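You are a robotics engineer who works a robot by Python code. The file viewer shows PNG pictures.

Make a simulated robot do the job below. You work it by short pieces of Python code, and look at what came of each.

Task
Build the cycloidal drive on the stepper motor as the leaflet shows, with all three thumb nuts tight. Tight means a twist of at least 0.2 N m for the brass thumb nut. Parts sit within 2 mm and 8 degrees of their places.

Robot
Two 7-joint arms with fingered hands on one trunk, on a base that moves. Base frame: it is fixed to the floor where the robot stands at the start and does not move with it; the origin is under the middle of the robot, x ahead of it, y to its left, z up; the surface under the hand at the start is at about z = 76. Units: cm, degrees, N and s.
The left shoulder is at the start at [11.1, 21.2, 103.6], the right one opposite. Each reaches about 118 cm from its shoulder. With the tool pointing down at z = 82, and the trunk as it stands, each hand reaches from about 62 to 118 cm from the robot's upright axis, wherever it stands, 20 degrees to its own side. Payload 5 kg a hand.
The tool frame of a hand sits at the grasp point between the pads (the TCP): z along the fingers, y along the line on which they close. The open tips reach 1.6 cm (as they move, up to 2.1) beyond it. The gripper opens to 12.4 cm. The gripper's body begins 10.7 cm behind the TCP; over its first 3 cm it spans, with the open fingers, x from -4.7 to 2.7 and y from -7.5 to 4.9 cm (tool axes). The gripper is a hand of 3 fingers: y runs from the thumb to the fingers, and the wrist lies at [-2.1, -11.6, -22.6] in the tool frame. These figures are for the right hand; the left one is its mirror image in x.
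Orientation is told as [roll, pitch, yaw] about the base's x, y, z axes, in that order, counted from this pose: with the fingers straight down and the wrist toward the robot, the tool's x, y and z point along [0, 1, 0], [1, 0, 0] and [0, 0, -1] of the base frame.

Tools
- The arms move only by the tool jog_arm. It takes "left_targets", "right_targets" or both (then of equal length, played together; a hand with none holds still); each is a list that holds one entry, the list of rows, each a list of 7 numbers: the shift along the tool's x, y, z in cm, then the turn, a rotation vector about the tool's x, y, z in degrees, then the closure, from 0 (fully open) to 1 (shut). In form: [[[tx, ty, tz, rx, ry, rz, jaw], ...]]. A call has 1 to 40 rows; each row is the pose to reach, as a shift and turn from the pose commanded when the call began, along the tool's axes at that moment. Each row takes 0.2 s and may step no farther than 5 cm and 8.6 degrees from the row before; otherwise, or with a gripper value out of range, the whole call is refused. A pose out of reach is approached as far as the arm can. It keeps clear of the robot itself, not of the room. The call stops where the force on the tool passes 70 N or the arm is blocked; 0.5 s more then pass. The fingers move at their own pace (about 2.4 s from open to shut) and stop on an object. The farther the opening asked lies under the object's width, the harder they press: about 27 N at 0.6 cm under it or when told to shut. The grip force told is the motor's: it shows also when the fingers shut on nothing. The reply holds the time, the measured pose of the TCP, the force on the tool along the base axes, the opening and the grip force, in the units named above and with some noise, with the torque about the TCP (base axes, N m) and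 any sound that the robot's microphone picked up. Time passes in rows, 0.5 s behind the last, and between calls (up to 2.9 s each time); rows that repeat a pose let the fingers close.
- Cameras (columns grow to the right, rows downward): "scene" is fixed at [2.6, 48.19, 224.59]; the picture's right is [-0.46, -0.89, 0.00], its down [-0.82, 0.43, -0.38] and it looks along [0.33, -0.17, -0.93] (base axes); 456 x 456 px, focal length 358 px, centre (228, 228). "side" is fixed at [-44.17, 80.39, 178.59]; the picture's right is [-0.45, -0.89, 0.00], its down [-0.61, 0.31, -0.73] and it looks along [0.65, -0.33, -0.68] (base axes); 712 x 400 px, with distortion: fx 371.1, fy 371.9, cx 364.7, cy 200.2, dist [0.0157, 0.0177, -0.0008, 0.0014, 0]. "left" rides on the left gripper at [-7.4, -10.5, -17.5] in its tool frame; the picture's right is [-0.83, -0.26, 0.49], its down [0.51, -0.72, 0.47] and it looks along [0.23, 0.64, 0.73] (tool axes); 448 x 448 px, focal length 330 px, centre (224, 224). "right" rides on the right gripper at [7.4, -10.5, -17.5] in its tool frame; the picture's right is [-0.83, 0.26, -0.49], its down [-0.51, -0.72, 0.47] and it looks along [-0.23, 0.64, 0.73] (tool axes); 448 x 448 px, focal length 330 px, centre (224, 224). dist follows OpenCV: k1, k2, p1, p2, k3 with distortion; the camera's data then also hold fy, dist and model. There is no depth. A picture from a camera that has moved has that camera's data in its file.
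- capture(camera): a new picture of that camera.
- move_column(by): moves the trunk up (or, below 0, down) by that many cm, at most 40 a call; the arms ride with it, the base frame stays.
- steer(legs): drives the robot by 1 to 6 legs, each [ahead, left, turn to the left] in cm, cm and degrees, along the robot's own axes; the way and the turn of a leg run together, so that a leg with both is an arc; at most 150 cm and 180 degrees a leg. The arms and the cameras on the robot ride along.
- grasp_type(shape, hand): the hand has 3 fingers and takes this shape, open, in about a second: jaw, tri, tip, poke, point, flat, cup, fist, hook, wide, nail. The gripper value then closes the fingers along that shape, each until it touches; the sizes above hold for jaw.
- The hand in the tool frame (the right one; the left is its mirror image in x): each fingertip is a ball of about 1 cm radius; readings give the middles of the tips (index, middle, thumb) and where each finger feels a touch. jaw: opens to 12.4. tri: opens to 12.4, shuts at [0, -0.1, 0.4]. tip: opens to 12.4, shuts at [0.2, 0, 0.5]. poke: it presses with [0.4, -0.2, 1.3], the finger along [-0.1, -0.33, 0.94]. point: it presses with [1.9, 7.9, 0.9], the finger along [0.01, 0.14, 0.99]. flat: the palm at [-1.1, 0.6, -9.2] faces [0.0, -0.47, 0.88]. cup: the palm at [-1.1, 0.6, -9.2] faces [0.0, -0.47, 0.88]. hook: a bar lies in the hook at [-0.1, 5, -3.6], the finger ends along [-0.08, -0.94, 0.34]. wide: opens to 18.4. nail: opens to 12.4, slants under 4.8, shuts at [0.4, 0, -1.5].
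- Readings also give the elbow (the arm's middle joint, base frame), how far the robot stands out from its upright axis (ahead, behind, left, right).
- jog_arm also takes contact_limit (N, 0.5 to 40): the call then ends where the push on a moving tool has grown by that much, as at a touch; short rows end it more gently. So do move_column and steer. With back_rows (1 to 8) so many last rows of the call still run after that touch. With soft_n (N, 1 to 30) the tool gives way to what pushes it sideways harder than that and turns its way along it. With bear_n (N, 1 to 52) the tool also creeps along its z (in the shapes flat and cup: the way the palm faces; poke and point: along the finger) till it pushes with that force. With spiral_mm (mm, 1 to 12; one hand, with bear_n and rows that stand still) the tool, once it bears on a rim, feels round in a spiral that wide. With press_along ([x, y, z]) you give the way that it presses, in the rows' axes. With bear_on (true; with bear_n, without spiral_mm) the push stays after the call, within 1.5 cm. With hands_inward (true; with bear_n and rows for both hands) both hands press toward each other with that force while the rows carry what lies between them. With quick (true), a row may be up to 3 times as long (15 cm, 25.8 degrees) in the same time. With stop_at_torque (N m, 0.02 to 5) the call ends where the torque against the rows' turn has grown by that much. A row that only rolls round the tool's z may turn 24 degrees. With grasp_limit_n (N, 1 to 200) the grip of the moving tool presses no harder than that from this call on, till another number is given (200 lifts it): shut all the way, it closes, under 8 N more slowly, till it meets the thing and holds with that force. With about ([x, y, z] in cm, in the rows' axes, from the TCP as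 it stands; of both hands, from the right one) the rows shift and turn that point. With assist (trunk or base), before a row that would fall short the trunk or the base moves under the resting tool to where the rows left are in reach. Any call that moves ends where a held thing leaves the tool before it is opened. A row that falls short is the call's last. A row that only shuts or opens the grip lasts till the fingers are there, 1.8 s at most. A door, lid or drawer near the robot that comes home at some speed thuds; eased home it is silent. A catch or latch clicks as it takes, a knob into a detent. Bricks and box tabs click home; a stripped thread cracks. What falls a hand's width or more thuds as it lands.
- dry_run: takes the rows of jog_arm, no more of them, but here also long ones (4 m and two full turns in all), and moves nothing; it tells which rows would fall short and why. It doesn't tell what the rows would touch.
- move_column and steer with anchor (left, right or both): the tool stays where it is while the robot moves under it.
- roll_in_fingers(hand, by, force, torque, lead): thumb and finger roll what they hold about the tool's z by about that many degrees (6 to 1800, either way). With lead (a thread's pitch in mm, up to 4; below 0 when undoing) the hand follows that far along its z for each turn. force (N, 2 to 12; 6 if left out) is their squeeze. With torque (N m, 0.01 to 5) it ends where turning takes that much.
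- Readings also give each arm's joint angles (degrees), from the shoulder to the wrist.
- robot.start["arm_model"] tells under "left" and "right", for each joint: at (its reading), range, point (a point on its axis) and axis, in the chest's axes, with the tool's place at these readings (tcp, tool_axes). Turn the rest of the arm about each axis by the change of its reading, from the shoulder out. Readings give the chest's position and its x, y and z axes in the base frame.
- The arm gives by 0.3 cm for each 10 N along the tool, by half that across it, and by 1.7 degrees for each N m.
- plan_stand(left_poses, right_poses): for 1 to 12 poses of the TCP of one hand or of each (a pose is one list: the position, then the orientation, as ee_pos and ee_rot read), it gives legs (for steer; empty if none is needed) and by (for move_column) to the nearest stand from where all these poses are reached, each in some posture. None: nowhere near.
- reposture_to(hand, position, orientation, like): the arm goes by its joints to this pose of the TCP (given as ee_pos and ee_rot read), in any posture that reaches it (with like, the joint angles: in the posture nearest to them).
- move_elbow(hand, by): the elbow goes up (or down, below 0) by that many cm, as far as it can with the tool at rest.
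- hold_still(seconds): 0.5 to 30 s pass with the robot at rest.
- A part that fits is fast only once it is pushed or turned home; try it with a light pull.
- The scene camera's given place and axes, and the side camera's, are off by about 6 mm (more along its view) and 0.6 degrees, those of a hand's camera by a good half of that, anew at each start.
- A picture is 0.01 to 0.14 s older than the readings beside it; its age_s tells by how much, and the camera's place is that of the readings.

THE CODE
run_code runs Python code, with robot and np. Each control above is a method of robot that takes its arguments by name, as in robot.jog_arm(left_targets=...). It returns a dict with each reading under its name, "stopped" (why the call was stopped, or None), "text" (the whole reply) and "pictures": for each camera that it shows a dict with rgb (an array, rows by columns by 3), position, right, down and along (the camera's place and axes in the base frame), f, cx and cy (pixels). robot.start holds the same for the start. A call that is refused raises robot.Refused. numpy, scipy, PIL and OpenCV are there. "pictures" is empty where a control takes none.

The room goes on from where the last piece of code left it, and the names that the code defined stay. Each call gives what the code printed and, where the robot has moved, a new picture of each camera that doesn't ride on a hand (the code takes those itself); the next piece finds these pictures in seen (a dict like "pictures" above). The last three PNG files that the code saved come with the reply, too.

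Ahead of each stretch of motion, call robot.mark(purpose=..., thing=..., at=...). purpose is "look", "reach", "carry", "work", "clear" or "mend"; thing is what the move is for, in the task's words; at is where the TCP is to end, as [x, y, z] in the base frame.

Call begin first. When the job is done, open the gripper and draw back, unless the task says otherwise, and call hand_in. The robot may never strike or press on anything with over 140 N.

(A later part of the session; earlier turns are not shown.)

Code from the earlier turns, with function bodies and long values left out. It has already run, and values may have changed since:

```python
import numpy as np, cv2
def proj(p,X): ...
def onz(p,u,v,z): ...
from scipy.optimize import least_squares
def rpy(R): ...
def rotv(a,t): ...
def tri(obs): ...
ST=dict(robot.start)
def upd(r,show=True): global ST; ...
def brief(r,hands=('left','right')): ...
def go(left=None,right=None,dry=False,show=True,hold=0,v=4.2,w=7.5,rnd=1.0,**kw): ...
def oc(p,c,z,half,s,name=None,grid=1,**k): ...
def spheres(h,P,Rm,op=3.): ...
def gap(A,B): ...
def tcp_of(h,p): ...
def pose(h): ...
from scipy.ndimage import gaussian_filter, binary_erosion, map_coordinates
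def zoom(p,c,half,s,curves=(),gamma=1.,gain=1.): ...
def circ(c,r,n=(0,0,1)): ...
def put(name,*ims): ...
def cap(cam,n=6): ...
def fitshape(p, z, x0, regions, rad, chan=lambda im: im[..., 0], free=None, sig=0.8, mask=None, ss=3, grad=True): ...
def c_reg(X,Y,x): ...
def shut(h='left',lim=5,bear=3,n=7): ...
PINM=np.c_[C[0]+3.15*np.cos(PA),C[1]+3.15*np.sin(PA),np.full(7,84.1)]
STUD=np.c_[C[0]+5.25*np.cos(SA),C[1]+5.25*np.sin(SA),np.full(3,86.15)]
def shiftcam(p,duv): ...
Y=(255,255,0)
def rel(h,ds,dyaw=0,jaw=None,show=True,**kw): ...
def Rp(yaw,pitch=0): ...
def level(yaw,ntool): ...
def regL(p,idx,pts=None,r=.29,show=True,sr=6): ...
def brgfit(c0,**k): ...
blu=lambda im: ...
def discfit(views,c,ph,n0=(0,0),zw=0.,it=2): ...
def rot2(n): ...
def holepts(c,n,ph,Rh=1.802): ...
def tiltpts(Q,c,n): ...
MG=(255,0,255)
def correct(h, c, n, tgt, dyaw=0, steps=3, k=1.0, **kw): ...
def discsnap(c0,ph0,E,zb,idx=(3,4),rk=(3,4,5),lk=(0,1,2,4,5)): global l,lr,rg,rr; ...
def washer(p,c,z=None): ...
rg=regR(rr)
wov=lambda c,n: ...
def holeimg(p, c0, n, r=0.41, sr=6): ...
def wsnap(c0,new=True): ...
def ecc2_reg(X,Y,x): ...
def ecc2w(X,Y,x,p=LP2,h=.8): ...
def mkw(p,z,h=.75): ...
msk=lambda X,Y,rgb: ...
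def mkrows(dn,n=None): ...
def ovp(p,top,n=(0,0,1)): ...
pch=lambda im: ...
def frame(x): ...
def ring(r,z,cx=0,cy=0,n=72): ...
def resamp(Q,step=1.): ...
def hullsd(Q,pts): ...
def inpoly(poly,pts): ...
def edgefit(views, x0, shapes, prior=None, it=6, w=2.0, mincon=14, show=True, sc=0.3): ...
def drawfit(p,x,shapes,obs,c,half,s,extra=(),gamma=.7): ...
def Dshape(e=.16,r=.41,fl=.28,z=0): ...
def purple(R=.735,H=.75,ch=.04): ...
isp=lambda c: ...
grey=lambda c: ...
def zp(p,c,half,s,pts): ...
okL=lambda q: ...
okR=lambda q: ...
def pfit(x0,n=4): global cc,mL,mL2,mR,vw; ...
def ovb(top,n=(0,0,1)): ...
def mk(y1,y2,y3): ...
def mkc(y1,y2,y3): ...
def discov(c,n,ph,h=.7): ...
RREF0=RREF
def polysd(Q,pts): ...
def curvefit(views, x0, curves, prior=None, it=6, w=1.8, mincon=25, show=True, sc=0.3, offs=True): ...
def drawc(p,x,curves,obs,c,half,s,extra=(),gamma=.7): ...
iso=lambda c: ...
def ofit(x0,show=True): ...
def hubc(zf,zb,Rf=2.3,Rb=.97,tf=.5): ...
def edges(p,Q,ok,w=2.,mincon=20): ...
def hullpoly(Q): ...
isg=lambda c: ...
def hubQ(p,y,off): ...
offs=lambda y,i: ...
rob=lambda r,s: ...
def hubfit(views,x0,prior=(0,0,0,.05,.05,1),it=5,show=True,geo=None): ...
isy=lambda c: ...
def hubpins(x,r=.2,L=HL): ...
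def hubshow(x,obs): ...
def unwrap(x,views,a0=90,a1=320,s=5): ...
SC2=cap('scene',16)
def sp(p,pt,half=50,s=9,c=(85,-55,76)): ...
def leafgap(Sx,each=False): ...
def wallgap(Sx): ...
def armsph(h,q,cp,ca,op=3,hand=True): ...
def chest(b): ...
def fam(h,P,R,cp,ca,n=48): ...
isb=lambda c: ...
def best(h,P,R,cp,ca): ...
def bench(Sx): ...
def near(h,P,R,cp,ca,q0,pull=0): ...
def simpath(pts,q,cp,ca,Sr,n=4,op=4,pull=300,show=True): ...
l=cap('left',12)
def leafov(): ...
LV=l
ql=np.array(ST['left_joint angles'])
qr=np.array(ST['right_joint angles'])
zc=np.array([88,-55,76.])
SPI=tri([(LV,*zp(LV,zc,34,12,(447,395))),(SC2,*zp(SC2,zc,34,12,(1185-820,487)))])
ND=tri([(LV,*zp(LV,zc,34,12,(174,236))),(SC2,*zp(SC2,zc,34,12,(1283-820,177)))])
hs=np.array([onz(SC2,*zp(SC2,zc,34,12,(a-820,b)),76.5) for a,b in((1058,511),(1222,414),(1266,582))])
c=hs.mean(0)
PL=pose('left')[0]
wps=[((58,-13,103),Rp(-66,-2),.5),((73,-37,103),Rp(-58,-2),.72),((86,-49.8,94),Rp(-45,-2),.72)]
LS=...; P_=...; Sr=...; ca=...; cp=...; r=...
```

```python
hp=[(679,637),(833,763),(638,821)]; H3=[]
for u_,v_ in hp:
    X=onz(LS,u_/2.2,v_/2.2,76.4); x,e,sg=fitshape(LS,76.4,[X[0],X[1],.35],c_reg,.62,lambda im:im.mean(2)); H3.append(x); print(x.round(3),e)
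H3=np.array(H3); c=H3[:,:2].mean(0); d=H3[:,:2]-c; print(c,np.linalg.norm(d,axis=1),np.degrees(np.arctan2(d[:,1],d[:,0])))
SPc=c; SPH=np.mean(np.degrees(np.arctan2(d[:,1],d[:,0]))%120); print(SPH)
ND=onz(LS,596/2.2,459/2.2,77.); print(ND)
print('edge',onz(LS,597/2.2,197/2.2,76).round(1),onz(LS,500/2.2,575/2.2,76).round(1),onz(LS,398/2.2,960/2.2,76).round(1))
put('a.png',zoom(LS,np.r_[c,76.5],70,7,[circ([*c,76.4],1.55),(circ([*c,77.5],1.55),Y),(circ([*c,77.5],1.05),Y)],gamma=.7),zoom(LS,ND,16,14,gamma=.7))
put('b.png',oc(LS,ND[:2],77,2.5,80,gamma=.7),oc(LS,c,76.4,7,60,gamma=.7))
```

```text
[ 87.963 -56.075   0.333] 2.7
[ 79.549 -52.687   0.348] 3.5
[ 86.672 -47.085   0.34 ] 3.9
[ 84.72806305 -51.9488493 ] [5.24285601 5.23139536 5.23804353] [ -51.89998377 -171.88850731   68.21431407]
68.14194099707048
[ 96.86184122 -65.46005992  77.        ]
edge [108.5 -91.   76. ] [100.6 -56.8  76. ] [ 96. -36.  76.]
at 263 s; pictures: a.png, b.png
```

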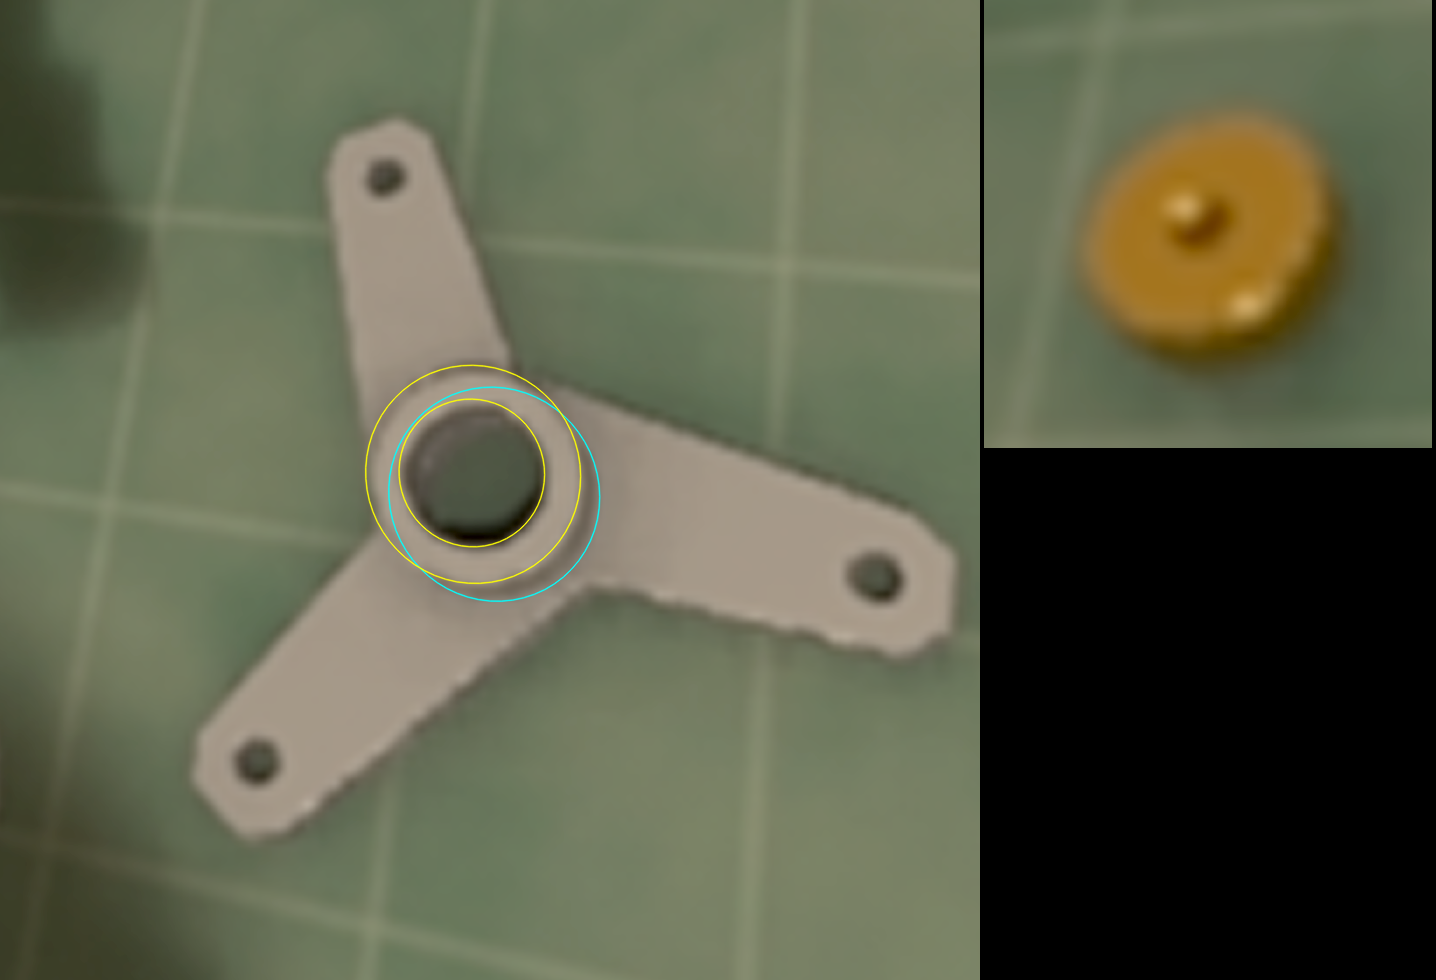

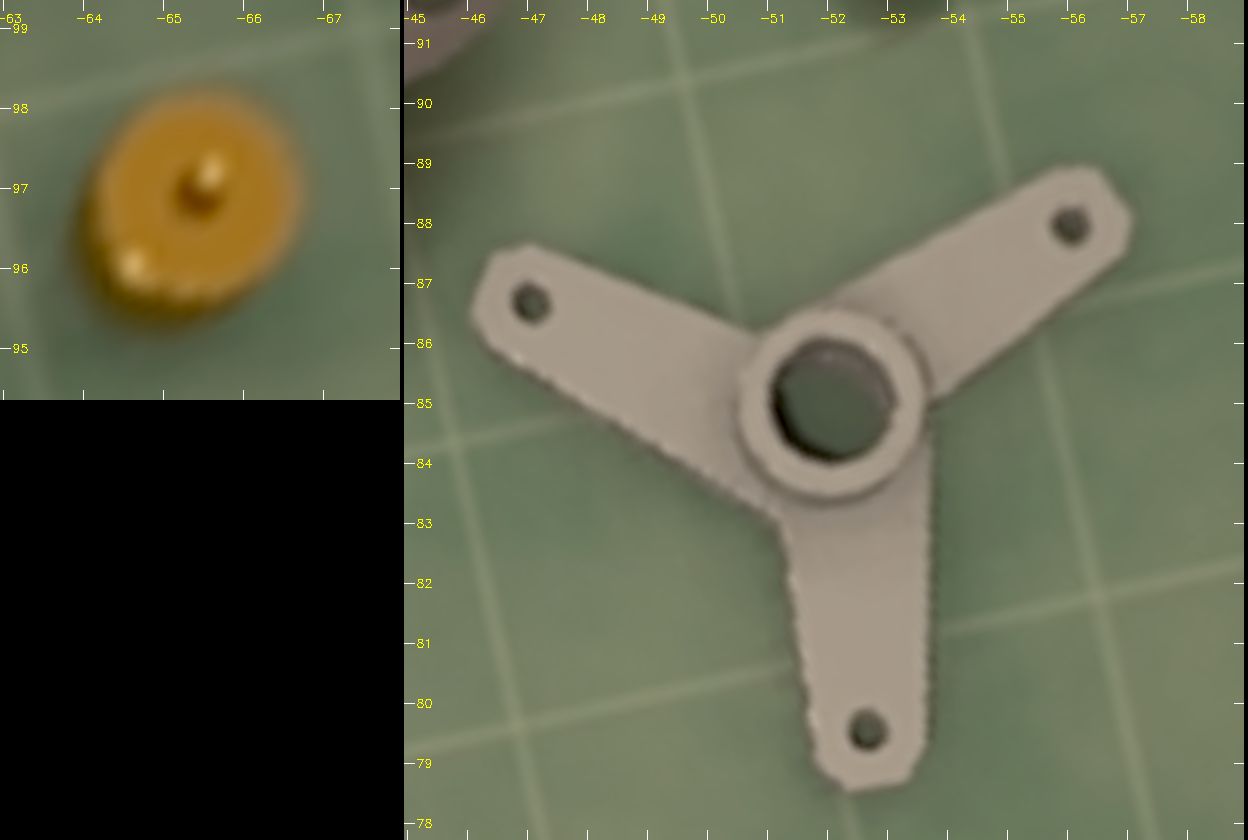

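```python
r=robot.move_elbow(hand='left',by=12); upd(r,False); brief(r,['left'])
Rk=Rp(-42,-1.5); Pk=np.r_[SPc,0]-Rk@np.array([-.33,-.15,0]); Pk[2]=76.8
q=np.array(ST['left_joint angles']); simpath([(P_,-45),((86.8,-50,87),-42),(Pk+[0,0,2],-42)],q,cp,ca,Sr,n=2)
wps=[((86.8,-50,87),Rk,.73,3),(Pk+[.3,.3,4.5],Rk,.73,3),(Pk+[0,0,2],Rk,.73,1.8)]
r=go(left=wps,dry=True)
if 'every row' in r['text']:
    r=go(left=wps,contact_limit=None) if False else go(left=wps)
    LS2=cap('left',10); P_,R_=tcp_of('left',LS2); print(ST['left_fingertips'])
    put('a.png',zoom(LS2,np.r_[SPc,76.8],100,4.5,[circ([*SPc,76.4],1.5),(circ([*SPc,77.45],1.5),Y),(circ([*SPc,77.45],1.04),Y)]+[circ([*h[:2],76.4],.34) for h in H3],gamma=.7))
```

```text
t 264.0 stopped: None
  left [86.08, -49.67, 94.25] [-0.1, -2.1, -45.2] F [1.1, -0.6, -0.3] T [-0.04, -0.02, 0.0] w 3.62 g 0.1 q [113.0, 42.8, -90.6, 92.7, 70.7, -49.7, 25.1] el [56.51, -1.37, 119.41]
[ 86. -50.  91.] -44 [112.  41. -93.  91.  69. -49.  27.] el [ 57.  -3. 119.] leaf [ 7.9  6.3 16.4] right 8.5
[ 87. -50.  87.] -42 [109.  40. -93.  89.  66. -47.  30.] el [ 57.  -3. 117.] leaf [ 6.7  4.8 14.1] right 7.5
[ 86. -51.  83.] -42 [105.  39. -92.  88.  62. -46.  31.] el [ 57.  -4. 114.] leaf [ 6.1  4.1 11.3] right 6.1
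[ 85. -52.  79.] -42 [102.  38. -92.  87.  58. -45.  33.] el [ 57.  -5. 112.] leaf [5.6 4.9 8.9] right 4.8
rows 9 every row is in reach
left fingertips at the last pose, as now bent (base frame): [[86.9, -54.0, 80.2], [85.5, -50.5, 84.3], [82.7, -50.1, 80.2]]
t 266.1 stopped: None
  left [85.27, -51.91, 78.69] [0.1, -1.5, -41.9] F [0.1, 0.2, 0.3] T [0.01, -0.03, 0.02] w 3.47 g 0.1 q [102.8, 37.9, -94.3, 87.6, 56.4, -42.1, 35.6] el [56.51, -4.6, 112.6]
  | left joints allow a turn about the tool's z of: [160.0, -160.0]
[[-0.4, 2.66, -1.56], [1.29, -0.4, -5.74], [-0.31, -2.83, -1.61]]
at 266 s; pictures: scene, side, a.png
```

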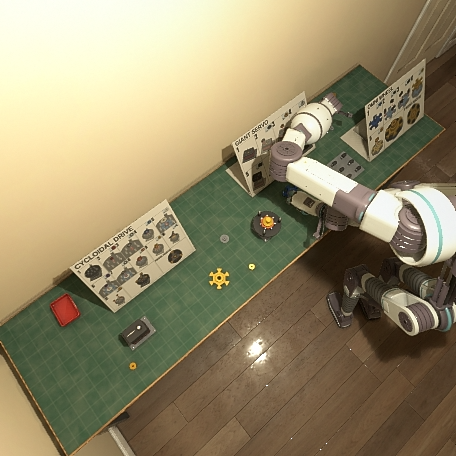

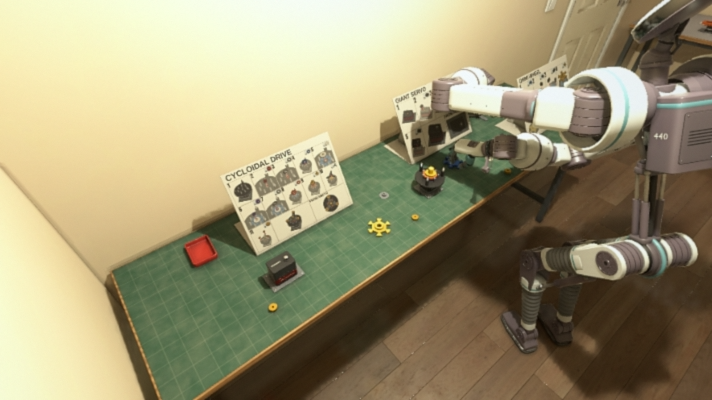

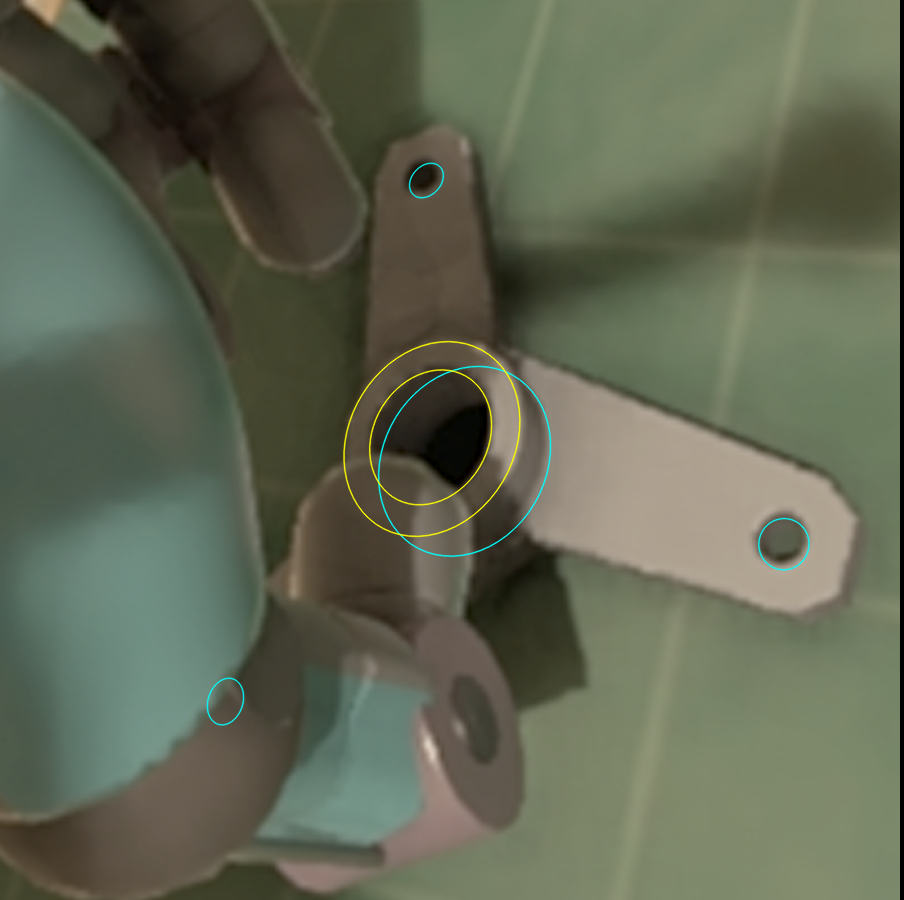

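```python
def hole2(p,h,z=76.4):
    x,e,sg=fitshape(p,z,[h[0],h[1],.34],c_reg,.6,lambda im:im.mean(2)); return x
h2=np.array([hole2(LS2,H3[i]) for i in(0,1)]); print(h2.round(3),np.linalg.norm(h2[0,:2]-h2[1,:2])/np.sqrt(3),(h2-H3[:2]).round(3))
c2=SPc+(h2-H3[:2])[:,:2].mean(0)
for p,c in((LS,SPc),(LS2,c2)):
    cur=[ring(1.5,0,n=240),ring(1.04,0,n=200)]
    ok=(lambda q,a,b:np.ones(len(q),bool)) if p is LS else (lambda q,a,b:q[:,1]<proj(LS2,np.r_[c2,77.3])[1]+3)
    x,obs=curvefit([(p,[(0,ok),(1,ok)])],np.r_[c,77.25,0,0,0],cur,prior=[30,30,0,5,5,5],mincon=8,w=1.5); 
    if p is LS: im0=drawc(p,x,cur,obs,x[:3],24,16,[circ([*c,76.4],1.5)],gamma=.6)
put('a.png',im0,drawc(LS2,x,cur,obs,x[:3],36,14,[circ([*c2,76.4],1.5)],gamma=.5))
print(R_.T@(x[:3]-P_),P_)
```

```text
[[ 88.122 -56.125   0.348]
 [ 79.611 -52.746   0.353]] 5.2867962117299525 [[ 0.159 -0.051  0.014]
 [ 0.062 -0.059  0.005]]
fit [ 8.4738e+01 -5.1949e+01  7.7222e+01  4.0000e-03 -4.0000e-03 -0.0000e+00] n 177 mad 0.13
fit [ 8.4683e+01 -5.2002e+01  7.7510e+01 -1.0000e-03 -9.0000e-03  0.0000e+00] n 134 mad 0.22
[-0.31050644 -0.25253948  1.10248945] [ 85.05737551 -51.92156808  78.61884764]
at 266 s; pictures: a.png
```

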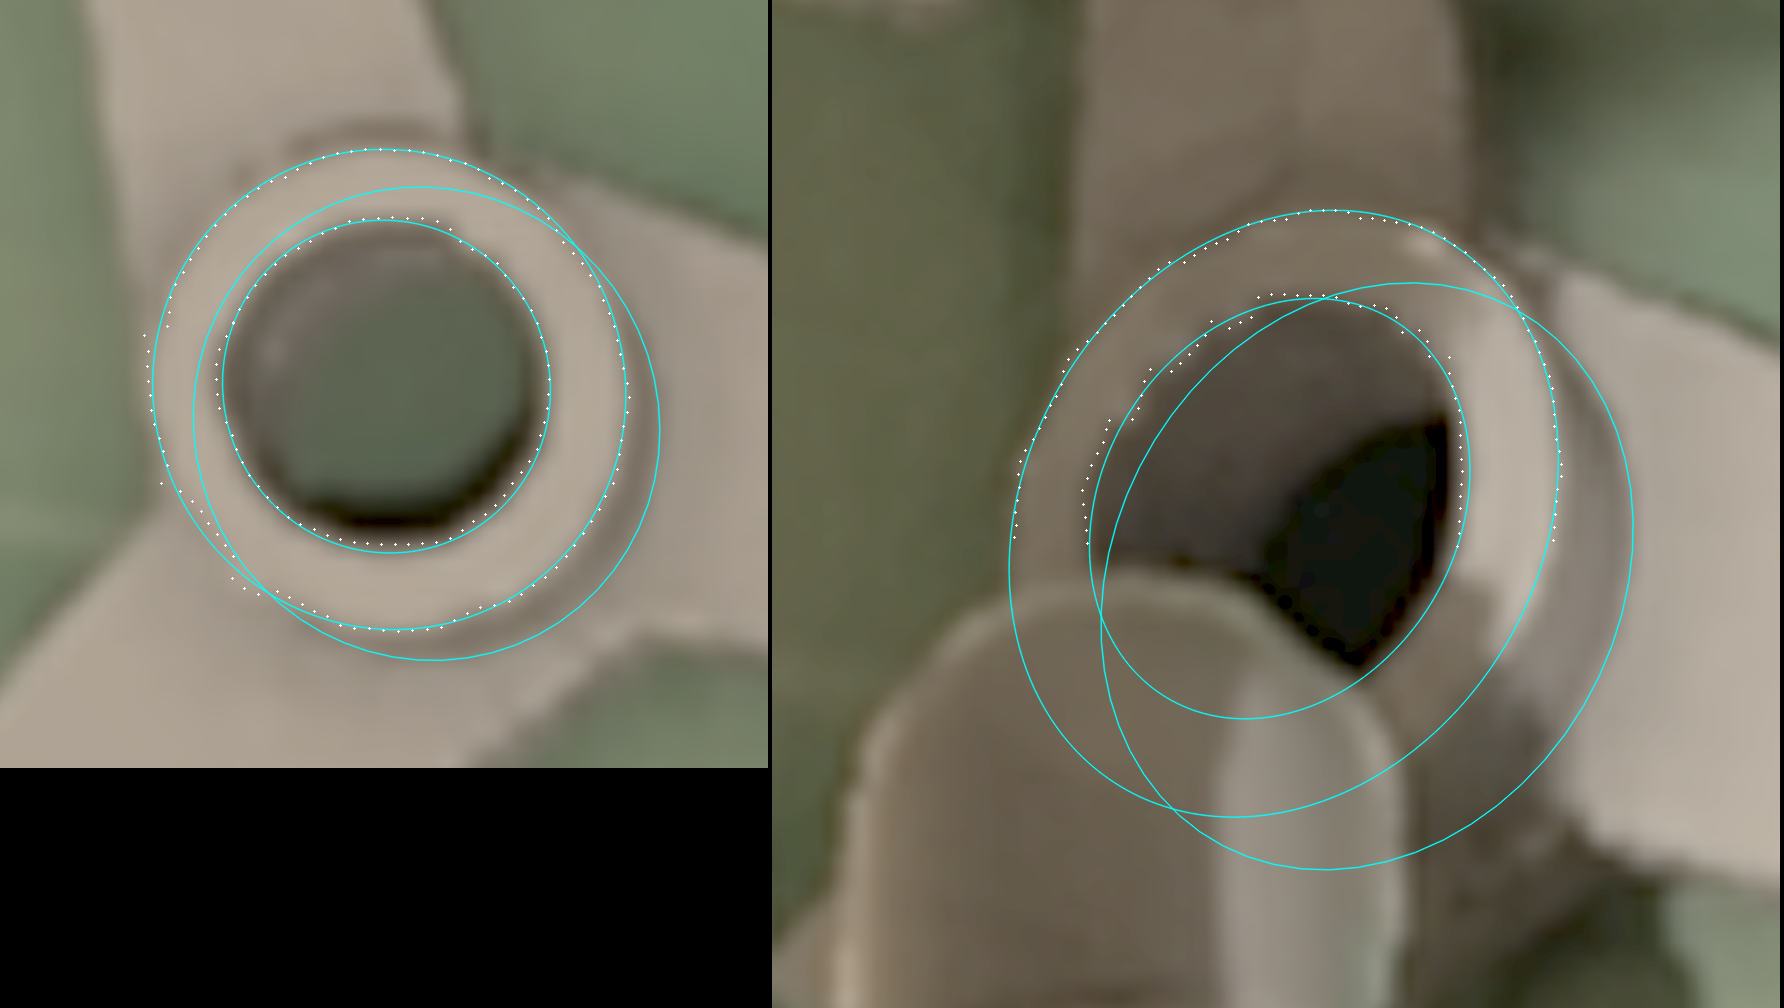

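```python
d=R_@np.array([.03,0,0]); d[2]=0
r=rel('left',[d+[0,0,-.8],d+[0,0,-1.5],d+[0,0,-1.9]],contact_limit=5)
r=shut('left',6,0,6); print(ST['left_fingertips'])
LS3=cap('left',10); P_,R_=tcp_of('left',LS3)
put('a.png',zoom(LS3,np.r_[SPc,76.8],100,4.5,[circ([*c2,76.4],1.5),(circ([*c2,77.25],1.5),Y),(circ([*c2,77.25],1.04),Y)]+[circ([*h[:2],76.4],.34) for h in h2],gamma=.6))
```

```text
t 267.3 stopped: None
  left [85.19, -51.75, 76.83] [0.0, -1.5, -41.9] F [0.1, 0.2, -0.1] T [-0.01, 0.02, 0.02] w 3.47 g 0.0 q [101.3, 37.4, -94.3, 86.4, 55.2, -41.0, 35.6] el [56.31, -4.98, 111.15]
  | left joints allow a turn about the tool's z of: [130.0, -170.0]
t 269.6 stopped: None
  left [85.2, -51.74, 76.88] [-0.1, -1.6, -42.0] F [1.3, -0.4, 1.1] T [-0.01, -0.01, -0.02] w 2.08 g 6.1 q [101.3, 37.4, -94.2, 86.4, 55.2, -41.0, 35.7] el [56.31, -4.98, 111.15]
  | left_mean force: [0.32, -0.13, 0.51]
  | left_touch: [[-0.29, 1.28, -0.45], -, [-0.33, -1.68, -0.53]]
  | right_mean force: [0.01, -0.05, -0.18]
  | left joints allow a turn about the tool's z of: [130.0, -170.0]
[[-0.47, 1.9, -1.43], [1.25, -0.34, -7.0], [-0.33, -2.36, -1.66]]
at 270 s; pictures: scene, side, a.png
```

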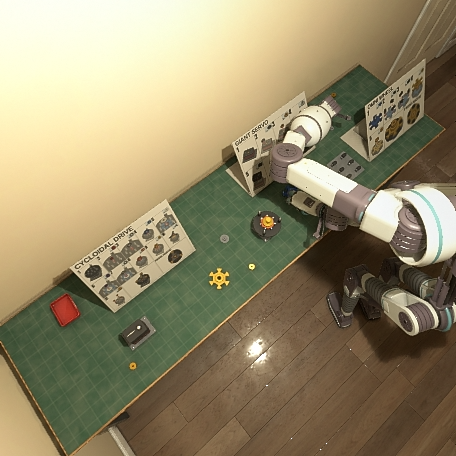

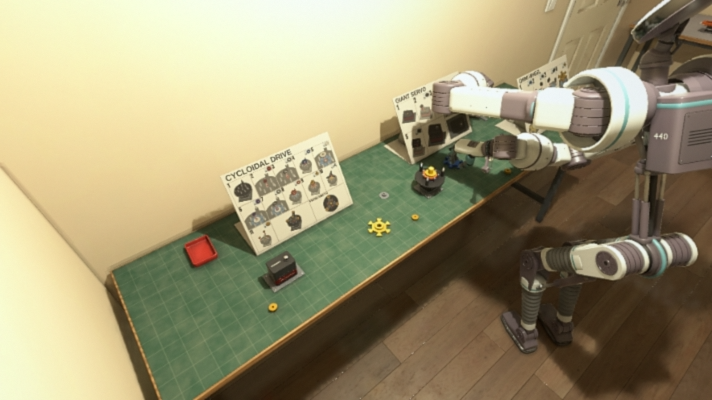

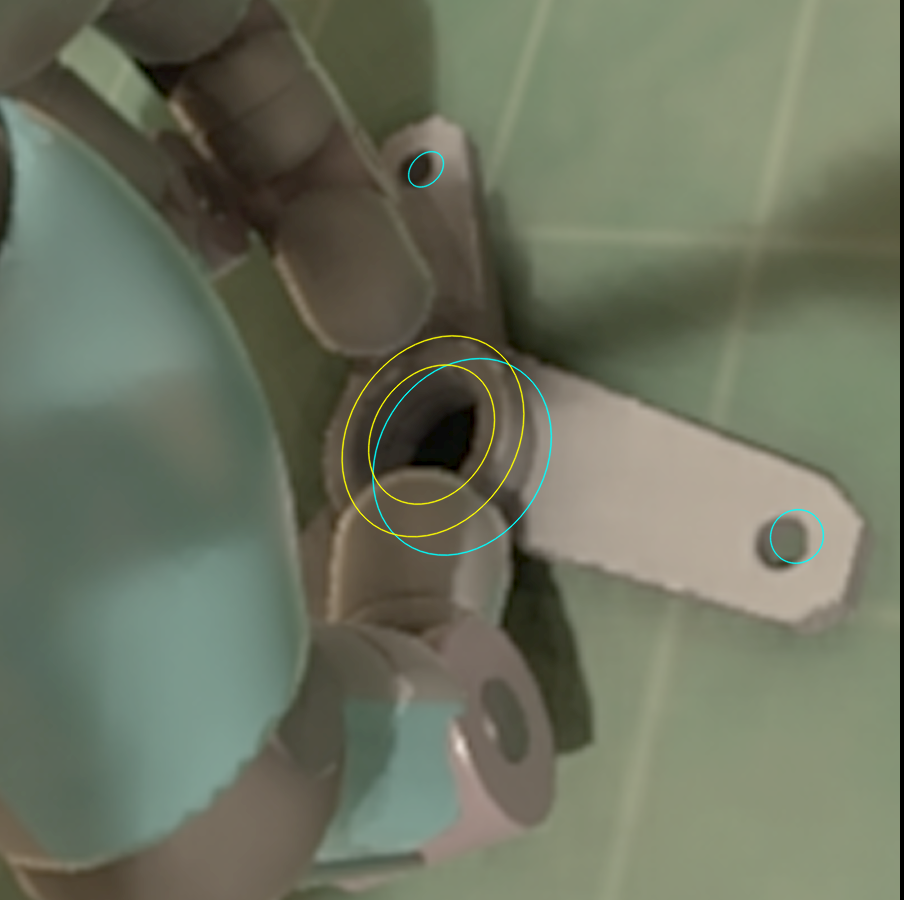

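```python
def holepx(p,c0,n=(0,0,1.),r=.34,sr=8):
    I=np.log(p['rgb'].astype(float).mean(2)+10); a=proj(p,np.vstack([circ(c0,r*k,n)[:-1:2] for k in(.3,.6,.8)])); b=proj(p,np.vstack([circ(c0,r*k,n)[:-1:2] for k in(1.25,1.5)]))
    sc=lambda d:map_coordinates(I,(b+d-.5).T[::-1],order=1).mean()-map_coordinates(I,(a+d-.5).T[::-1],order=1).mean()
    G=np.array([(u,v) for u in np.arange(-sr,sr+.1,.5) for v in np.arange(-sr,sr+.1,.5)]); d=G[np.argmax([sc(g) for g in G])]
    G=d+np.array([(u,v) for u in np.arange(-.6,.61,.1) for v in np.arange(-.6,.61,.1)]); d=G[np.argmax([sc(g) for g in G])]
    return proj(p,c0)+d
uv=[holepx(LS3,np.r_[h[:2],76.4]) for h in h2]
def sph(x): return x[:3]+np.array([[5.25*np.cos(a),5.25*np.sin(a),0] for a in np.radians([0,120,240])])@frame(x).T
s_=least_squares(lambda y:(proj(LS3,sph(np.r_[y[:3],0,0,y[3]])[[2,1]])-uv).ravel(),np.r_[c2,76.45,68.1]); y=s_.x; print(y,s_.fun)
stool=R_.T@(y[:3]-P_); ntool=R_.T@[0,0,1.]; sdy=y[3]-rpy(R_)[2]; print(stool,sdy)
Rf=level(12.6-sdy,ntool); Pf=np.array([48.02,4.21,87.7])-Rf@stool; print(Pf,rpy(Rf))
L_=lambda y_:level(y_,ntool)
wps=[(P_+[0,0,1.2],R_,1,.8),(P_+[.4,.3,4.5],R_,1,2.2),((86.8,-50,87),L_(-43),1,3),((85.5,-49,95),L_(-47),1),((73,-37,103),L_(-60),1),((59,-13,104),L_(-78),1),((50.5,3,100),L_(-92),1),((Pf[0],Pf[1],92),Rf,1,3),(Pf,Rf,1,1.3)]
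cp,ca=np.array(ST['chest position']),np.array(ST['chest axes']); Sr=armsph('right',ST['right_joint angles'],cp,ca,2)
simpath([(P_,-42)]+[(w[0],rpy(w[1])[2]) for w in wps[1:]],np.array(ST['left_joint angles']),cp,ca,Sr,n=2,op=2.5)
r=go(left=wps,dry=True)
```

```text
[ 84.82262195 -51.8204378   76.71149518  67.81920911] [ 8.52651283e-14 -2.84217094e-14  1.70530257e-13 -5.68434189e-14]
[-0.26258749 -0.24428699  0.19342638] 109.73081624842233
[48.25065274  3.94053355 87.90057226] [ 7.81086512e-02 -1.61025803e+00 -9.71319139e+01]
[ 85. -52.  79.] -42 [102.  38. -92.  87.  58. -44.  33.] el [ 57.  -5. 112.] leaf [5.4 5.  9.3] right 4.9
[ 86. -51.  81.] -42 [104.  38. -92.  88.  60. -46.  32.] el [ 57.  -5. 113.] leaf [ 6.1  4.2 10.1] right 5.6
[ 86. -51.  84.] -42 [106.  39. -93.  88.  63. -46.  30.] el [ 57.  -4. 115.] leaf [ 6.3  4.1 12.1] right 6.5
[ 87. -50.  87.] -43 [109.  40. -93.  88.  67. -47.  28.] el [ 57.  -3. 117.] leaf [ 6.6  5.  14.3] right 7.5
[ 86. -50.  91.] -45 [113.  42. -94.  91.  71. -48.  25.] el [ 57.  -2. 119.] leaf [ 7.7  6.8 17. ] right 8.7
[ 86. -49.  95.] -47 [116.  43. -94.  92.  75. -50.  22.] el [ 56.  -1. 122.] leaf [ 8.7  9.8 18.6] right 9.6
[ 79. -43.  99.] -54 [120.  53. -94. 104.  81. -51.  15.] el [ 52.   6. 124.] leaf [ 7.4 12.4 19.2] right 10.6
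[ 73. -37. 103.] -60 [118.  63. -87. 114.  88. -56.   6.] el [ 47.  12. 123.] leaf [10.3 12.7 21.7] right 11.2
[ 66. -25. 104.] -69 [119.  80. -87. 121. 102. -57. -16.] el [ 36.  21. 123.] leaf [14.7 22.5 31.4] right 13.1
[ 59. -13. 104.] -78 [107.  96. -75. 123. 117. -63. -41.] el [ 23.  26. 124.] leaf [19.1 35.  42.9] right 11.1
[ 55.  -5. 102.] -85 [108. 104. -80. 121. 124. -68. -60.] el [ 16.  27. 125.] leaf [20.6 43.6 50.7] right 7.6
[ 50.   3. 100.] -92 [106. 111. -83. 118. 128. -75. -78.] el [ 11.  27. 126.] leaf [22.2 52.4 59. ] right 8.1
[49.  3. 96.] -95 [101. 112. -84. 118. 129. -71. -85.] el [ 11.  26. 128.] leaf [21.3 53.2 59.3] right 6.1
[48.  4. 92.] -97 [103. 111. -91. 117. 127. -70. -89.] el [ 11.  27. 127.] leaf [20.5 53.9 60. ] right 5.1
[48.  4. 90.] -97 [105. 111. -95. 117. 125. -68. -90.] el [ 11.  27. 126.] leaf [19.6 53.8 59.9] right 4.3
[48.  4. 88.] -97 [107. 110. -99. 116. 124. -67. -91.] el [ 12.  27. 125.] leaf [18.6 53.8 60. ] right 3.9
rows 32 every row is in reach
left fingertips at the last pose, as now bent (base frame): [[47.4, 2.0, 89.2], [49.4, 4.2, 94.7], [48.1, 6.3, 89.3]]
at 270 s; pictures: scene, side
```

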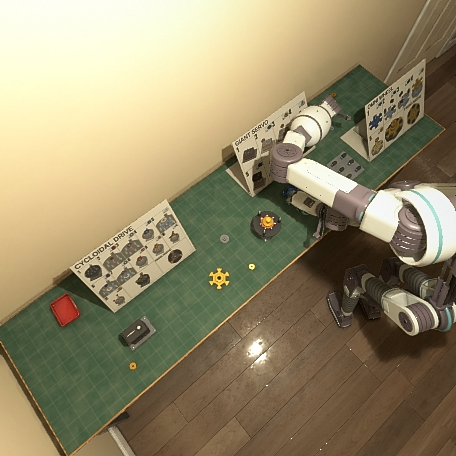

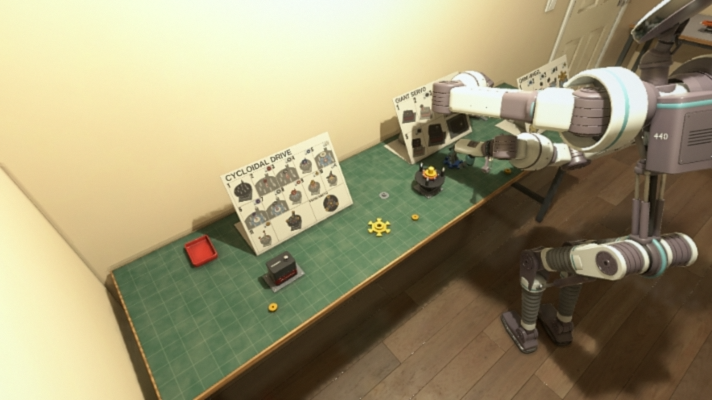

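```python
wps[-1]=(Pf+[0,0,.3],Rf,1,1.3)
robot.mark(purpose='carry',thing='grey cover',at=[48.25,3.95,85.5])
r=go(left=wps)
l=cap('left',10); rr=cap('right',10); P_,R_=tcp_of('left',l); xS=np.r_[P_+R_@stool,0,0,rpy(R_)[2]+sdy]
ovs=lambda x:[circ(h,.34,frame(x)[:,2]) for h in sph(x)]+[circ(x[:3]+frame(x)[:,2]*.83,r_,frame(x)[:,2]) for r_ in(1.5,1.04)]
OVM=[(circ(T,.32),MG) for T in PINM]+[(circ(T,.25),Y) for T in STUD]
put('a.png',zoom(l,[48,4.2,86],110,3.4,ovs(xS)+OVM,gamma=.7),zoom(rr,np.array([100,100.]),110,3.4,ovs(xS)+OVM,gamma=.7))
```

```text
t 276.1 stopped: None
  left [48.13, 3.84, 88.09] [-0.1, -1.6, -96.9] F [-1.5, 1.0, 0.2] T [-0.05, -0.02, 0.01] w 2.1 g 5.8 q [113.8, 110.5, -104.1, 115.6, 124.0, -69.2, -90.7] el [10.72, 26.32, 123.4]
  | left_touch: [[-0.31, 1.16, -0.64], -, [-0.45, -1.68, -0.53]]
  | left joints allow a turn about the tool's z of: [120.0, -70.0]
at 276 s; pictures: scene, side, a.png
```

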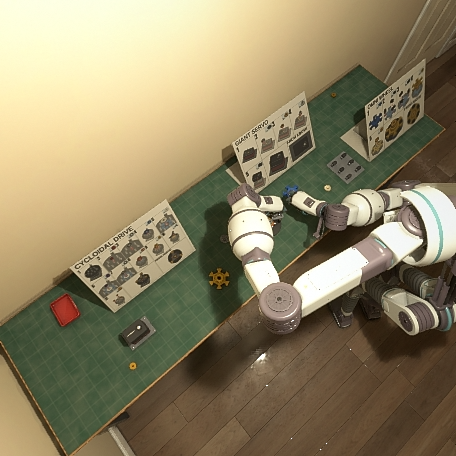

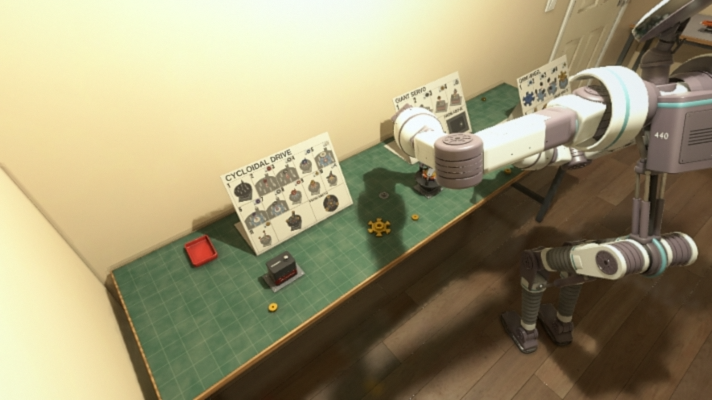

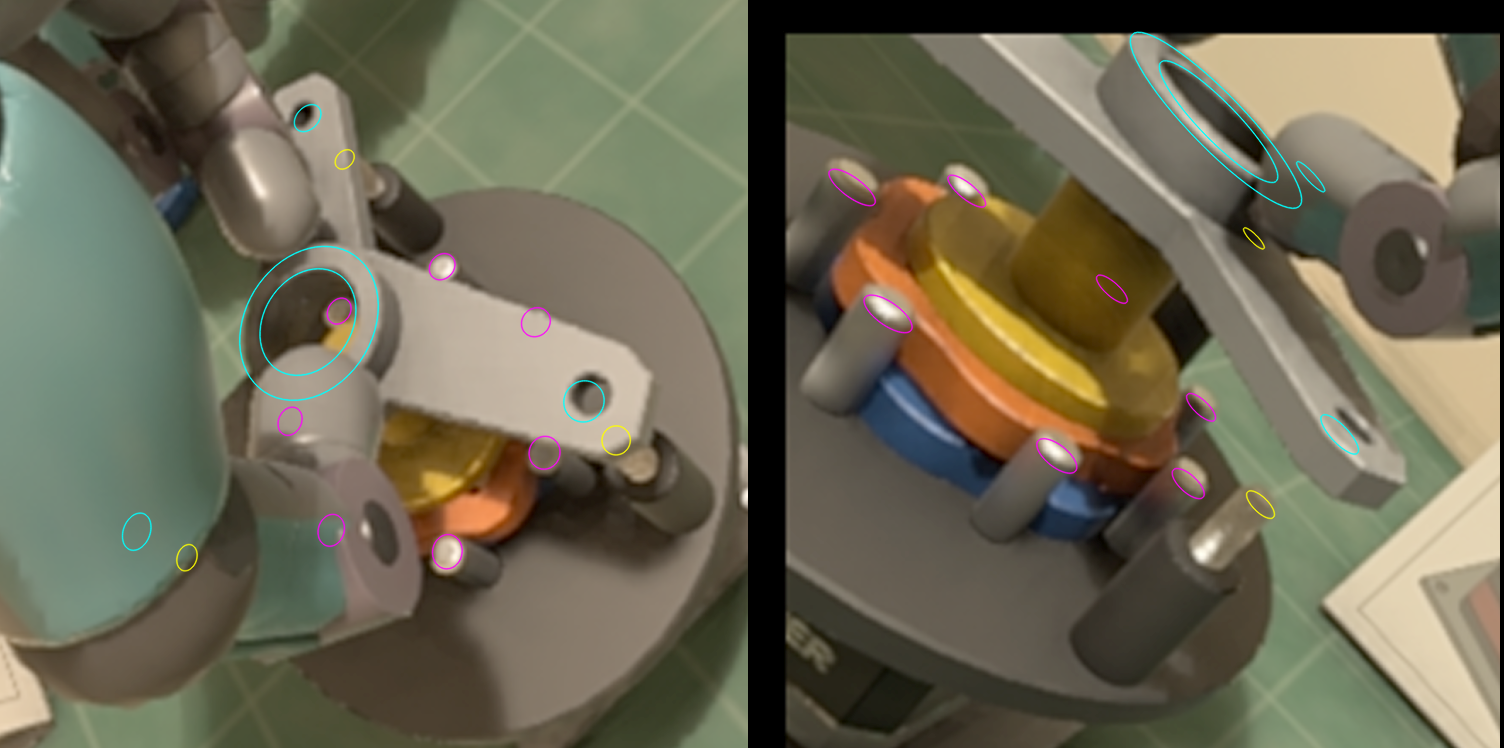

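```python
def pinS(T,r=.32,z0=82.2,ch=.07): T=np.array(T); return np.vstack([ring(r-ch,T[2],T[0],T[1],48),ring(r,T[2]-ch,T[0],T[1],48),ring(r,z0,T[0],T[1],48)])
def postS(T,z0=82.2): return np.vstack([ring(.68,84.7,T[0],T[1],64),ring(.68,z0,T[0],T[1],64)])
anyok=lambda q,a,b:np.ones(len(q),bool)
def regE(p,shapes,show=True,mincon=14,d0=(0,0)):
    Qs=[hullpoly(proj(p,S_)) for S_ in shapes]; d=np.array(d0,float)
    for k in range(6):
        ob=[edges(p,Q+d,anyok,2.5 if k<2 else 1.5,mincon) for Q in Qs]
        f=lambda y:rob(np.concatenate([polysd(Q+y[:2],pts)-y[2] for Q,pts in zip(Qs,ob) if len(pts)]),.4)
        s_=least_squares(f,np.r_[d,0],jac=lambda y:np.stack([(f(y+e)-f(y-e))/.2 for e in np.eye(3)*.1],1),max_nfev=10); d=s_.x[:2]
    if show: print('shift',s_.x.round(2),'n',[len(o) for o in ob],'mad',np.median(abs(s_.fun)).round(2))
    return shiftcam(p,d),ob
RS=[pinS(PINM[i]) for i in(2,3,4)]+[postS(STUD[2]),pinS(STUD[2],.25,84.7,.05)]
_=regE(rg,RS); _=regE(RREF0,RS)
rg2,ob=regE(rr,RS,d0=(0,-1))
LS_=[pinS(PINM[i]) for i in(1,4)]+[postS(STUD[1]),postS(STUD[2])]
lr2,obl=regE(l,LS_); _=regL(l,(1,4))
def drawS(p,shapes,ob,c,half,s,extra=()):
    im=zoom(p,c,half,s,list(extra),gamma=.65); o=(proj(p,c) if len(c)==3 else np.array(c))-half
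    for S_ in shapes: cv2.polylines(im,[np.int32(((hullpoly(proj(p,S_))-o)*s-.5)*16)],True,(0,255,255),1,cv2.LINE_AA,4)
    for pts in ob:
        for t in (pts-o)*s: cv2.circle(im,(int(t[0]),int(t[1])),1,(255,0,0),-1)
    return im
put('a.png',drawS(lr2,LS_,obl,np.array([275,300.]),80,4.6),drawS(rg2,RS,ob,np.array([80,120.]),80,4.6))
```

```text
shift [ 0.1  -0.17  0.66] n [23, 45, 67, 125, 52] mad 0.31
shift [ 0.75 -0.33  0.42] n [21, 38, 60, 130, 57] mad 0.29
shift [ 0.24 -2.83  0.48] n [58, 78, 73, 139, 62] mad 0.31
shift [0.02 0.6  0.22] n [52, 29, 84, 71] mad 0.21
left shifts [[0.64, 0.49], [0.09, 1.33]]
at 276 s; pictures: a.png
```

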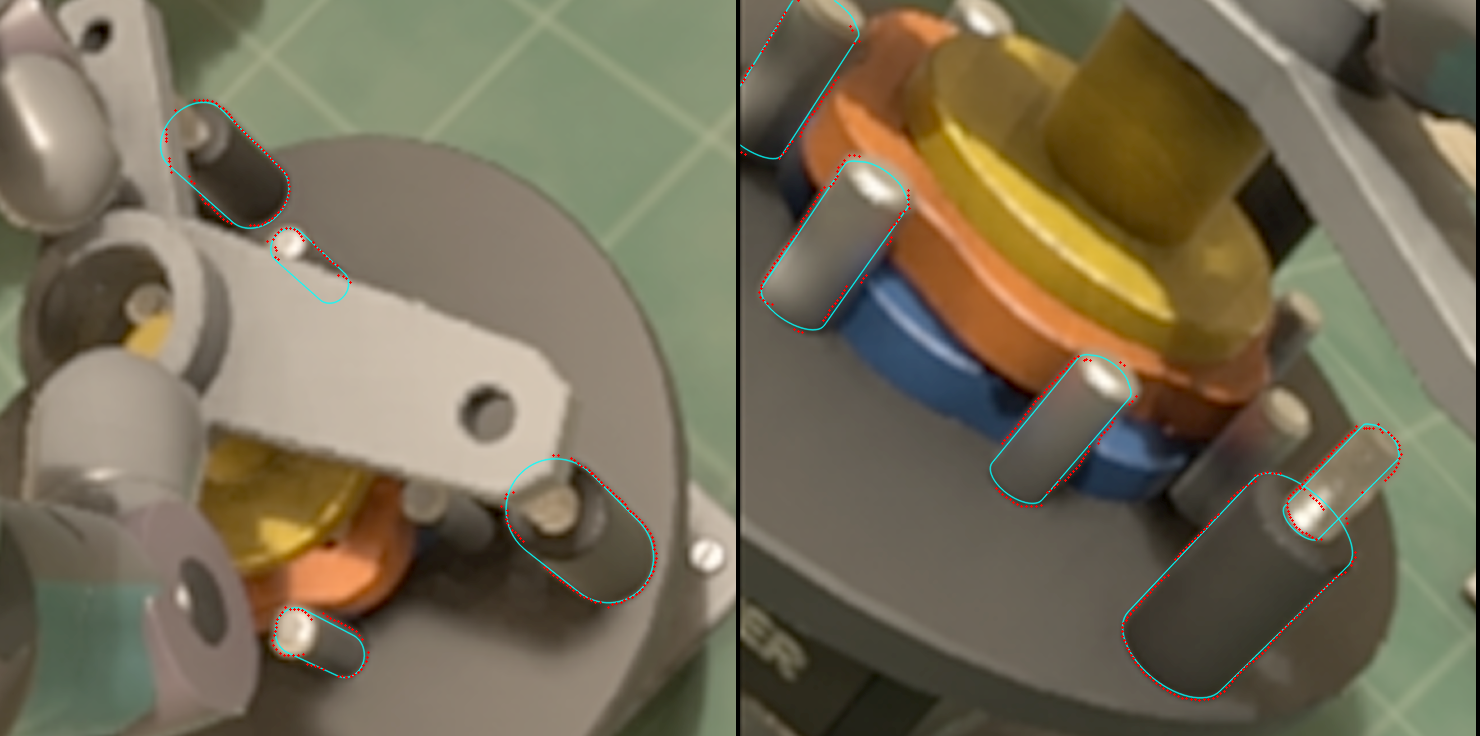

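```python
def spoly(g,z=0):
    w0,w1,x1,Lx,w2=g; b=(w0-w1)/x1; xr=w0/(np.tan(np.pi/3)+b); a=np.array([[xr,-(w0-b*xr)],[x1,-w1],[Lx,-w2],[Lx,w2],[x1,w1]]); P=np.vstack([a@rotv([0,0,1],k*2*np.pi/3)[:2,:2].T for k in range(3)])
    Q=resamp(P,.02); return np.c_[Q,np.full(len(Q),z)]
g=np.array([1.45,.9,5.7,6.2,.5]); x0=np.r_[SPc,76.4,0,0,SPH]
ori=lambda Q:Q if (Q[:,0]*np.roll(Q[:,1],-1)-Q[:,1]*np.roll(Q[:,0],-1)).sum()>0 else Q[::-1]
PQ=lambda g:ori(proj(LS,x0[:3]+spoly(g)@frame(x0).T))
for k in range(4):
    pts=edges(LS,PQ(g),lambda q,a,b:isg(b)&~isg(a),2.5,15); f=lambda g:rob(polysd(PQ(g),pts),.4)
    g=least_squares(f,g,jac=lambda y:np.stack([(f(y+e)-f(y-e))/.04 for e in np.eye(5)*.02],1),max_nfev=10).x
print(g.round(3)); SG=g
def spc(hb=.83,tk=.55): return [spoly(SG),ring(1.5,hb,n=240),ring(1.04,hb,n=200)]+[ring(.345,0,5.25*np.cos(a),5.25*np.sin(a),80) for a in np.radians([0,120,240])]+[spoly(SG,-tk)]
gs=lambda c:(abs(c[:,0]-c[:,1]*1.06)<.09*c[:,1])&(abs(c[:,1]-c[:,2]*1.08)<.12*c[:,1])
SPC=spc()
def sfit(x0,it=7):
    top=lambda q,a,b:gs(a)&(a.mean(1)>95)&((a.mean(1)>b.mean(1)+12)|~gs(b))
    hol=lambda q,a,b:gs(b)&(b.mean(1)>a.mean(1)+15)
    lst=[(0,top),(1,top),(2,hol),(3,hol),(4,hol),(5,hol)]
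    x,obs=curvefit([(lr2,lst),(rg2,lst)],np.array(x0,float),SPC,mincon=15,it=it,w=1.6)
    put('a.png',drawc(lr2,x,SPC,obs,np.array([255,275.]),100,3.8,OVM[7:]),drawc(rg2,x,SPC,obs,np.array([110,85.]),100,3.8,OVM[7:]))
    n=frame(x)[:,2]; print('holes off',(sph(x)-n*.55-STUD).round(2).tolist(),'centre',(x[:3]-n*.55-[48.02,4.21,86.65]).round(3)); return x
print(STUD)
xS=sfit(xS+[0,-.1,.1,0,0,0])
```

```text
[1.822 0.883 5.652 6.156 0.483]
[[53.143563    5.35525202 86.15      ]
 [44.46640116  8.07450971 86.15      ]
 [46.45003584 -0.79976172 86.15      ]]
fit [ 4.7847e+01  4.0600e+00  8.7886e+01 -1.9000e-02  1.7680e+00  1.4025e+01] n 543 mad 0.27
holes off [[-0.2, -0.04, 1.15], [-0.27, -0.26, 1.07], [-0.05, -0.2, 1.34]] centre [-0.173 -0.167  0.686]
at 276 s; pictures: a.png
```

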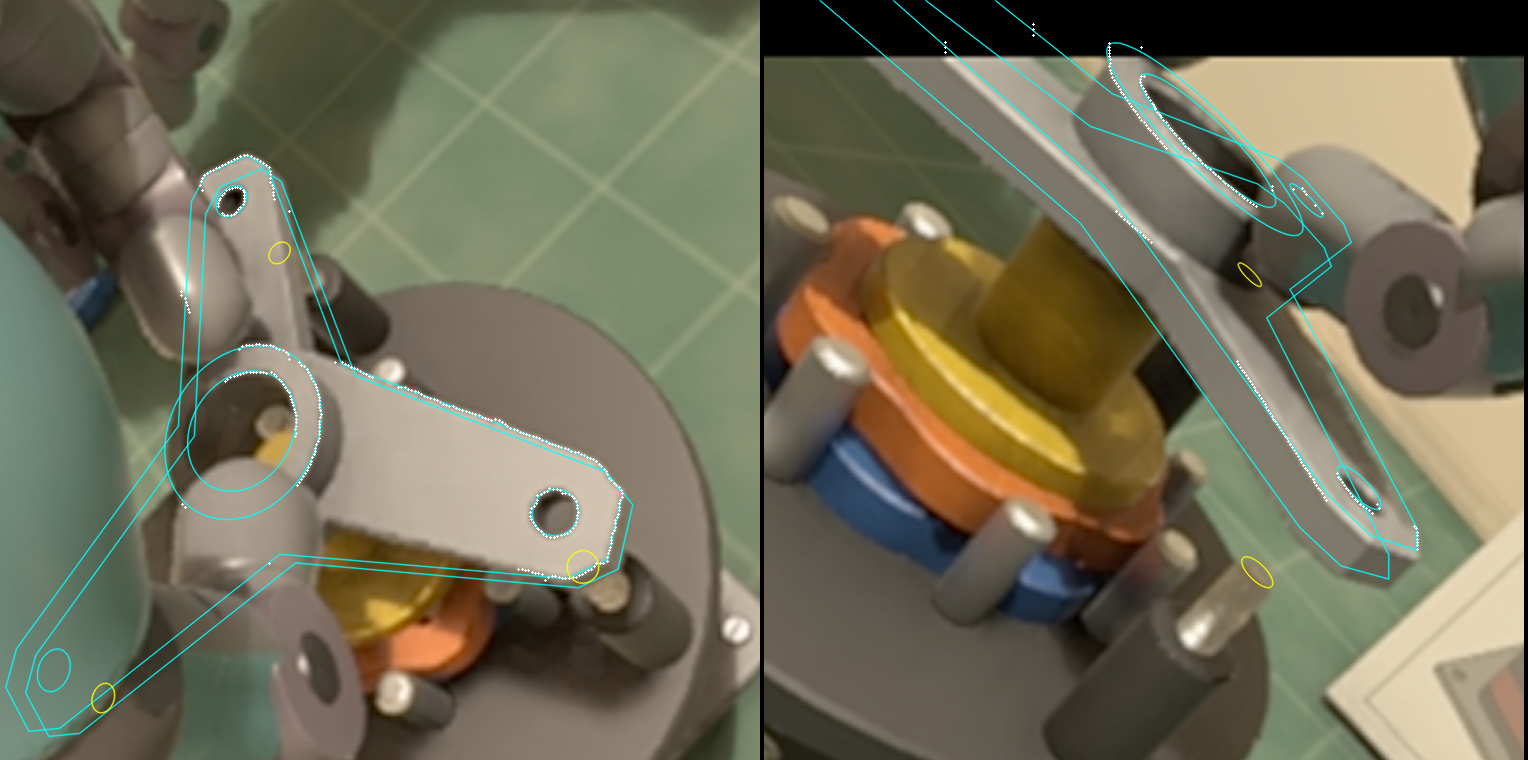

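```python
def spoly(g,z=0):
    a=np.array([[g[0],g[1]],[g[2],-g[3]],[g[4],-g[5]],[g[6],g[7]],[g[8],g[9]]]); P=np.vstack([a@rotv([0,0,1],k*2*np.pi/3)[:2,:2].T for k in range(3)])
    Q=resamp(P,.02); return np.c_[Q,np.full(len(Q),z)]
g=np.array([1.63,-.94,5.65,.88,6.16,.48,6.16,.48,5.65,.88])
for k in range(4):
    pts=edges(LS,PQ(g),lambda q,a,b:isg(b)&~isg(a),2.,15); f=lambda y:np.r_[rob(polysd(PQ(y),pts),.4),(y-g)*3]
    g=least_squares(f,g,jac=lambda y:np.stack([(f(y+e)-f(y-e))/.04 for e in np.eye(10)*.02],1),max_nfev=10).x
print(g.round(3)); SG=g; SPC=spc()
xS=sfit(xS)
```

```text
[ 1.566 -0.91   5.639  0.906  6.156  0.482  6.154  0.489  5.61   0.906]
fit [ 4.7861e+01  3.9930e+00  8.7774e+01 -5.4000e-02  2.2580e+00  1.3906e+01] n 847 mad 0.25
holes off [[-0.19, -0.12, 1.03], [-0.25, -0.32, 0.92], [-0.04, -0.27, 1.27]] centre [-0.158 -0.239  0.574]
at 276 s; pictures: a.png
```

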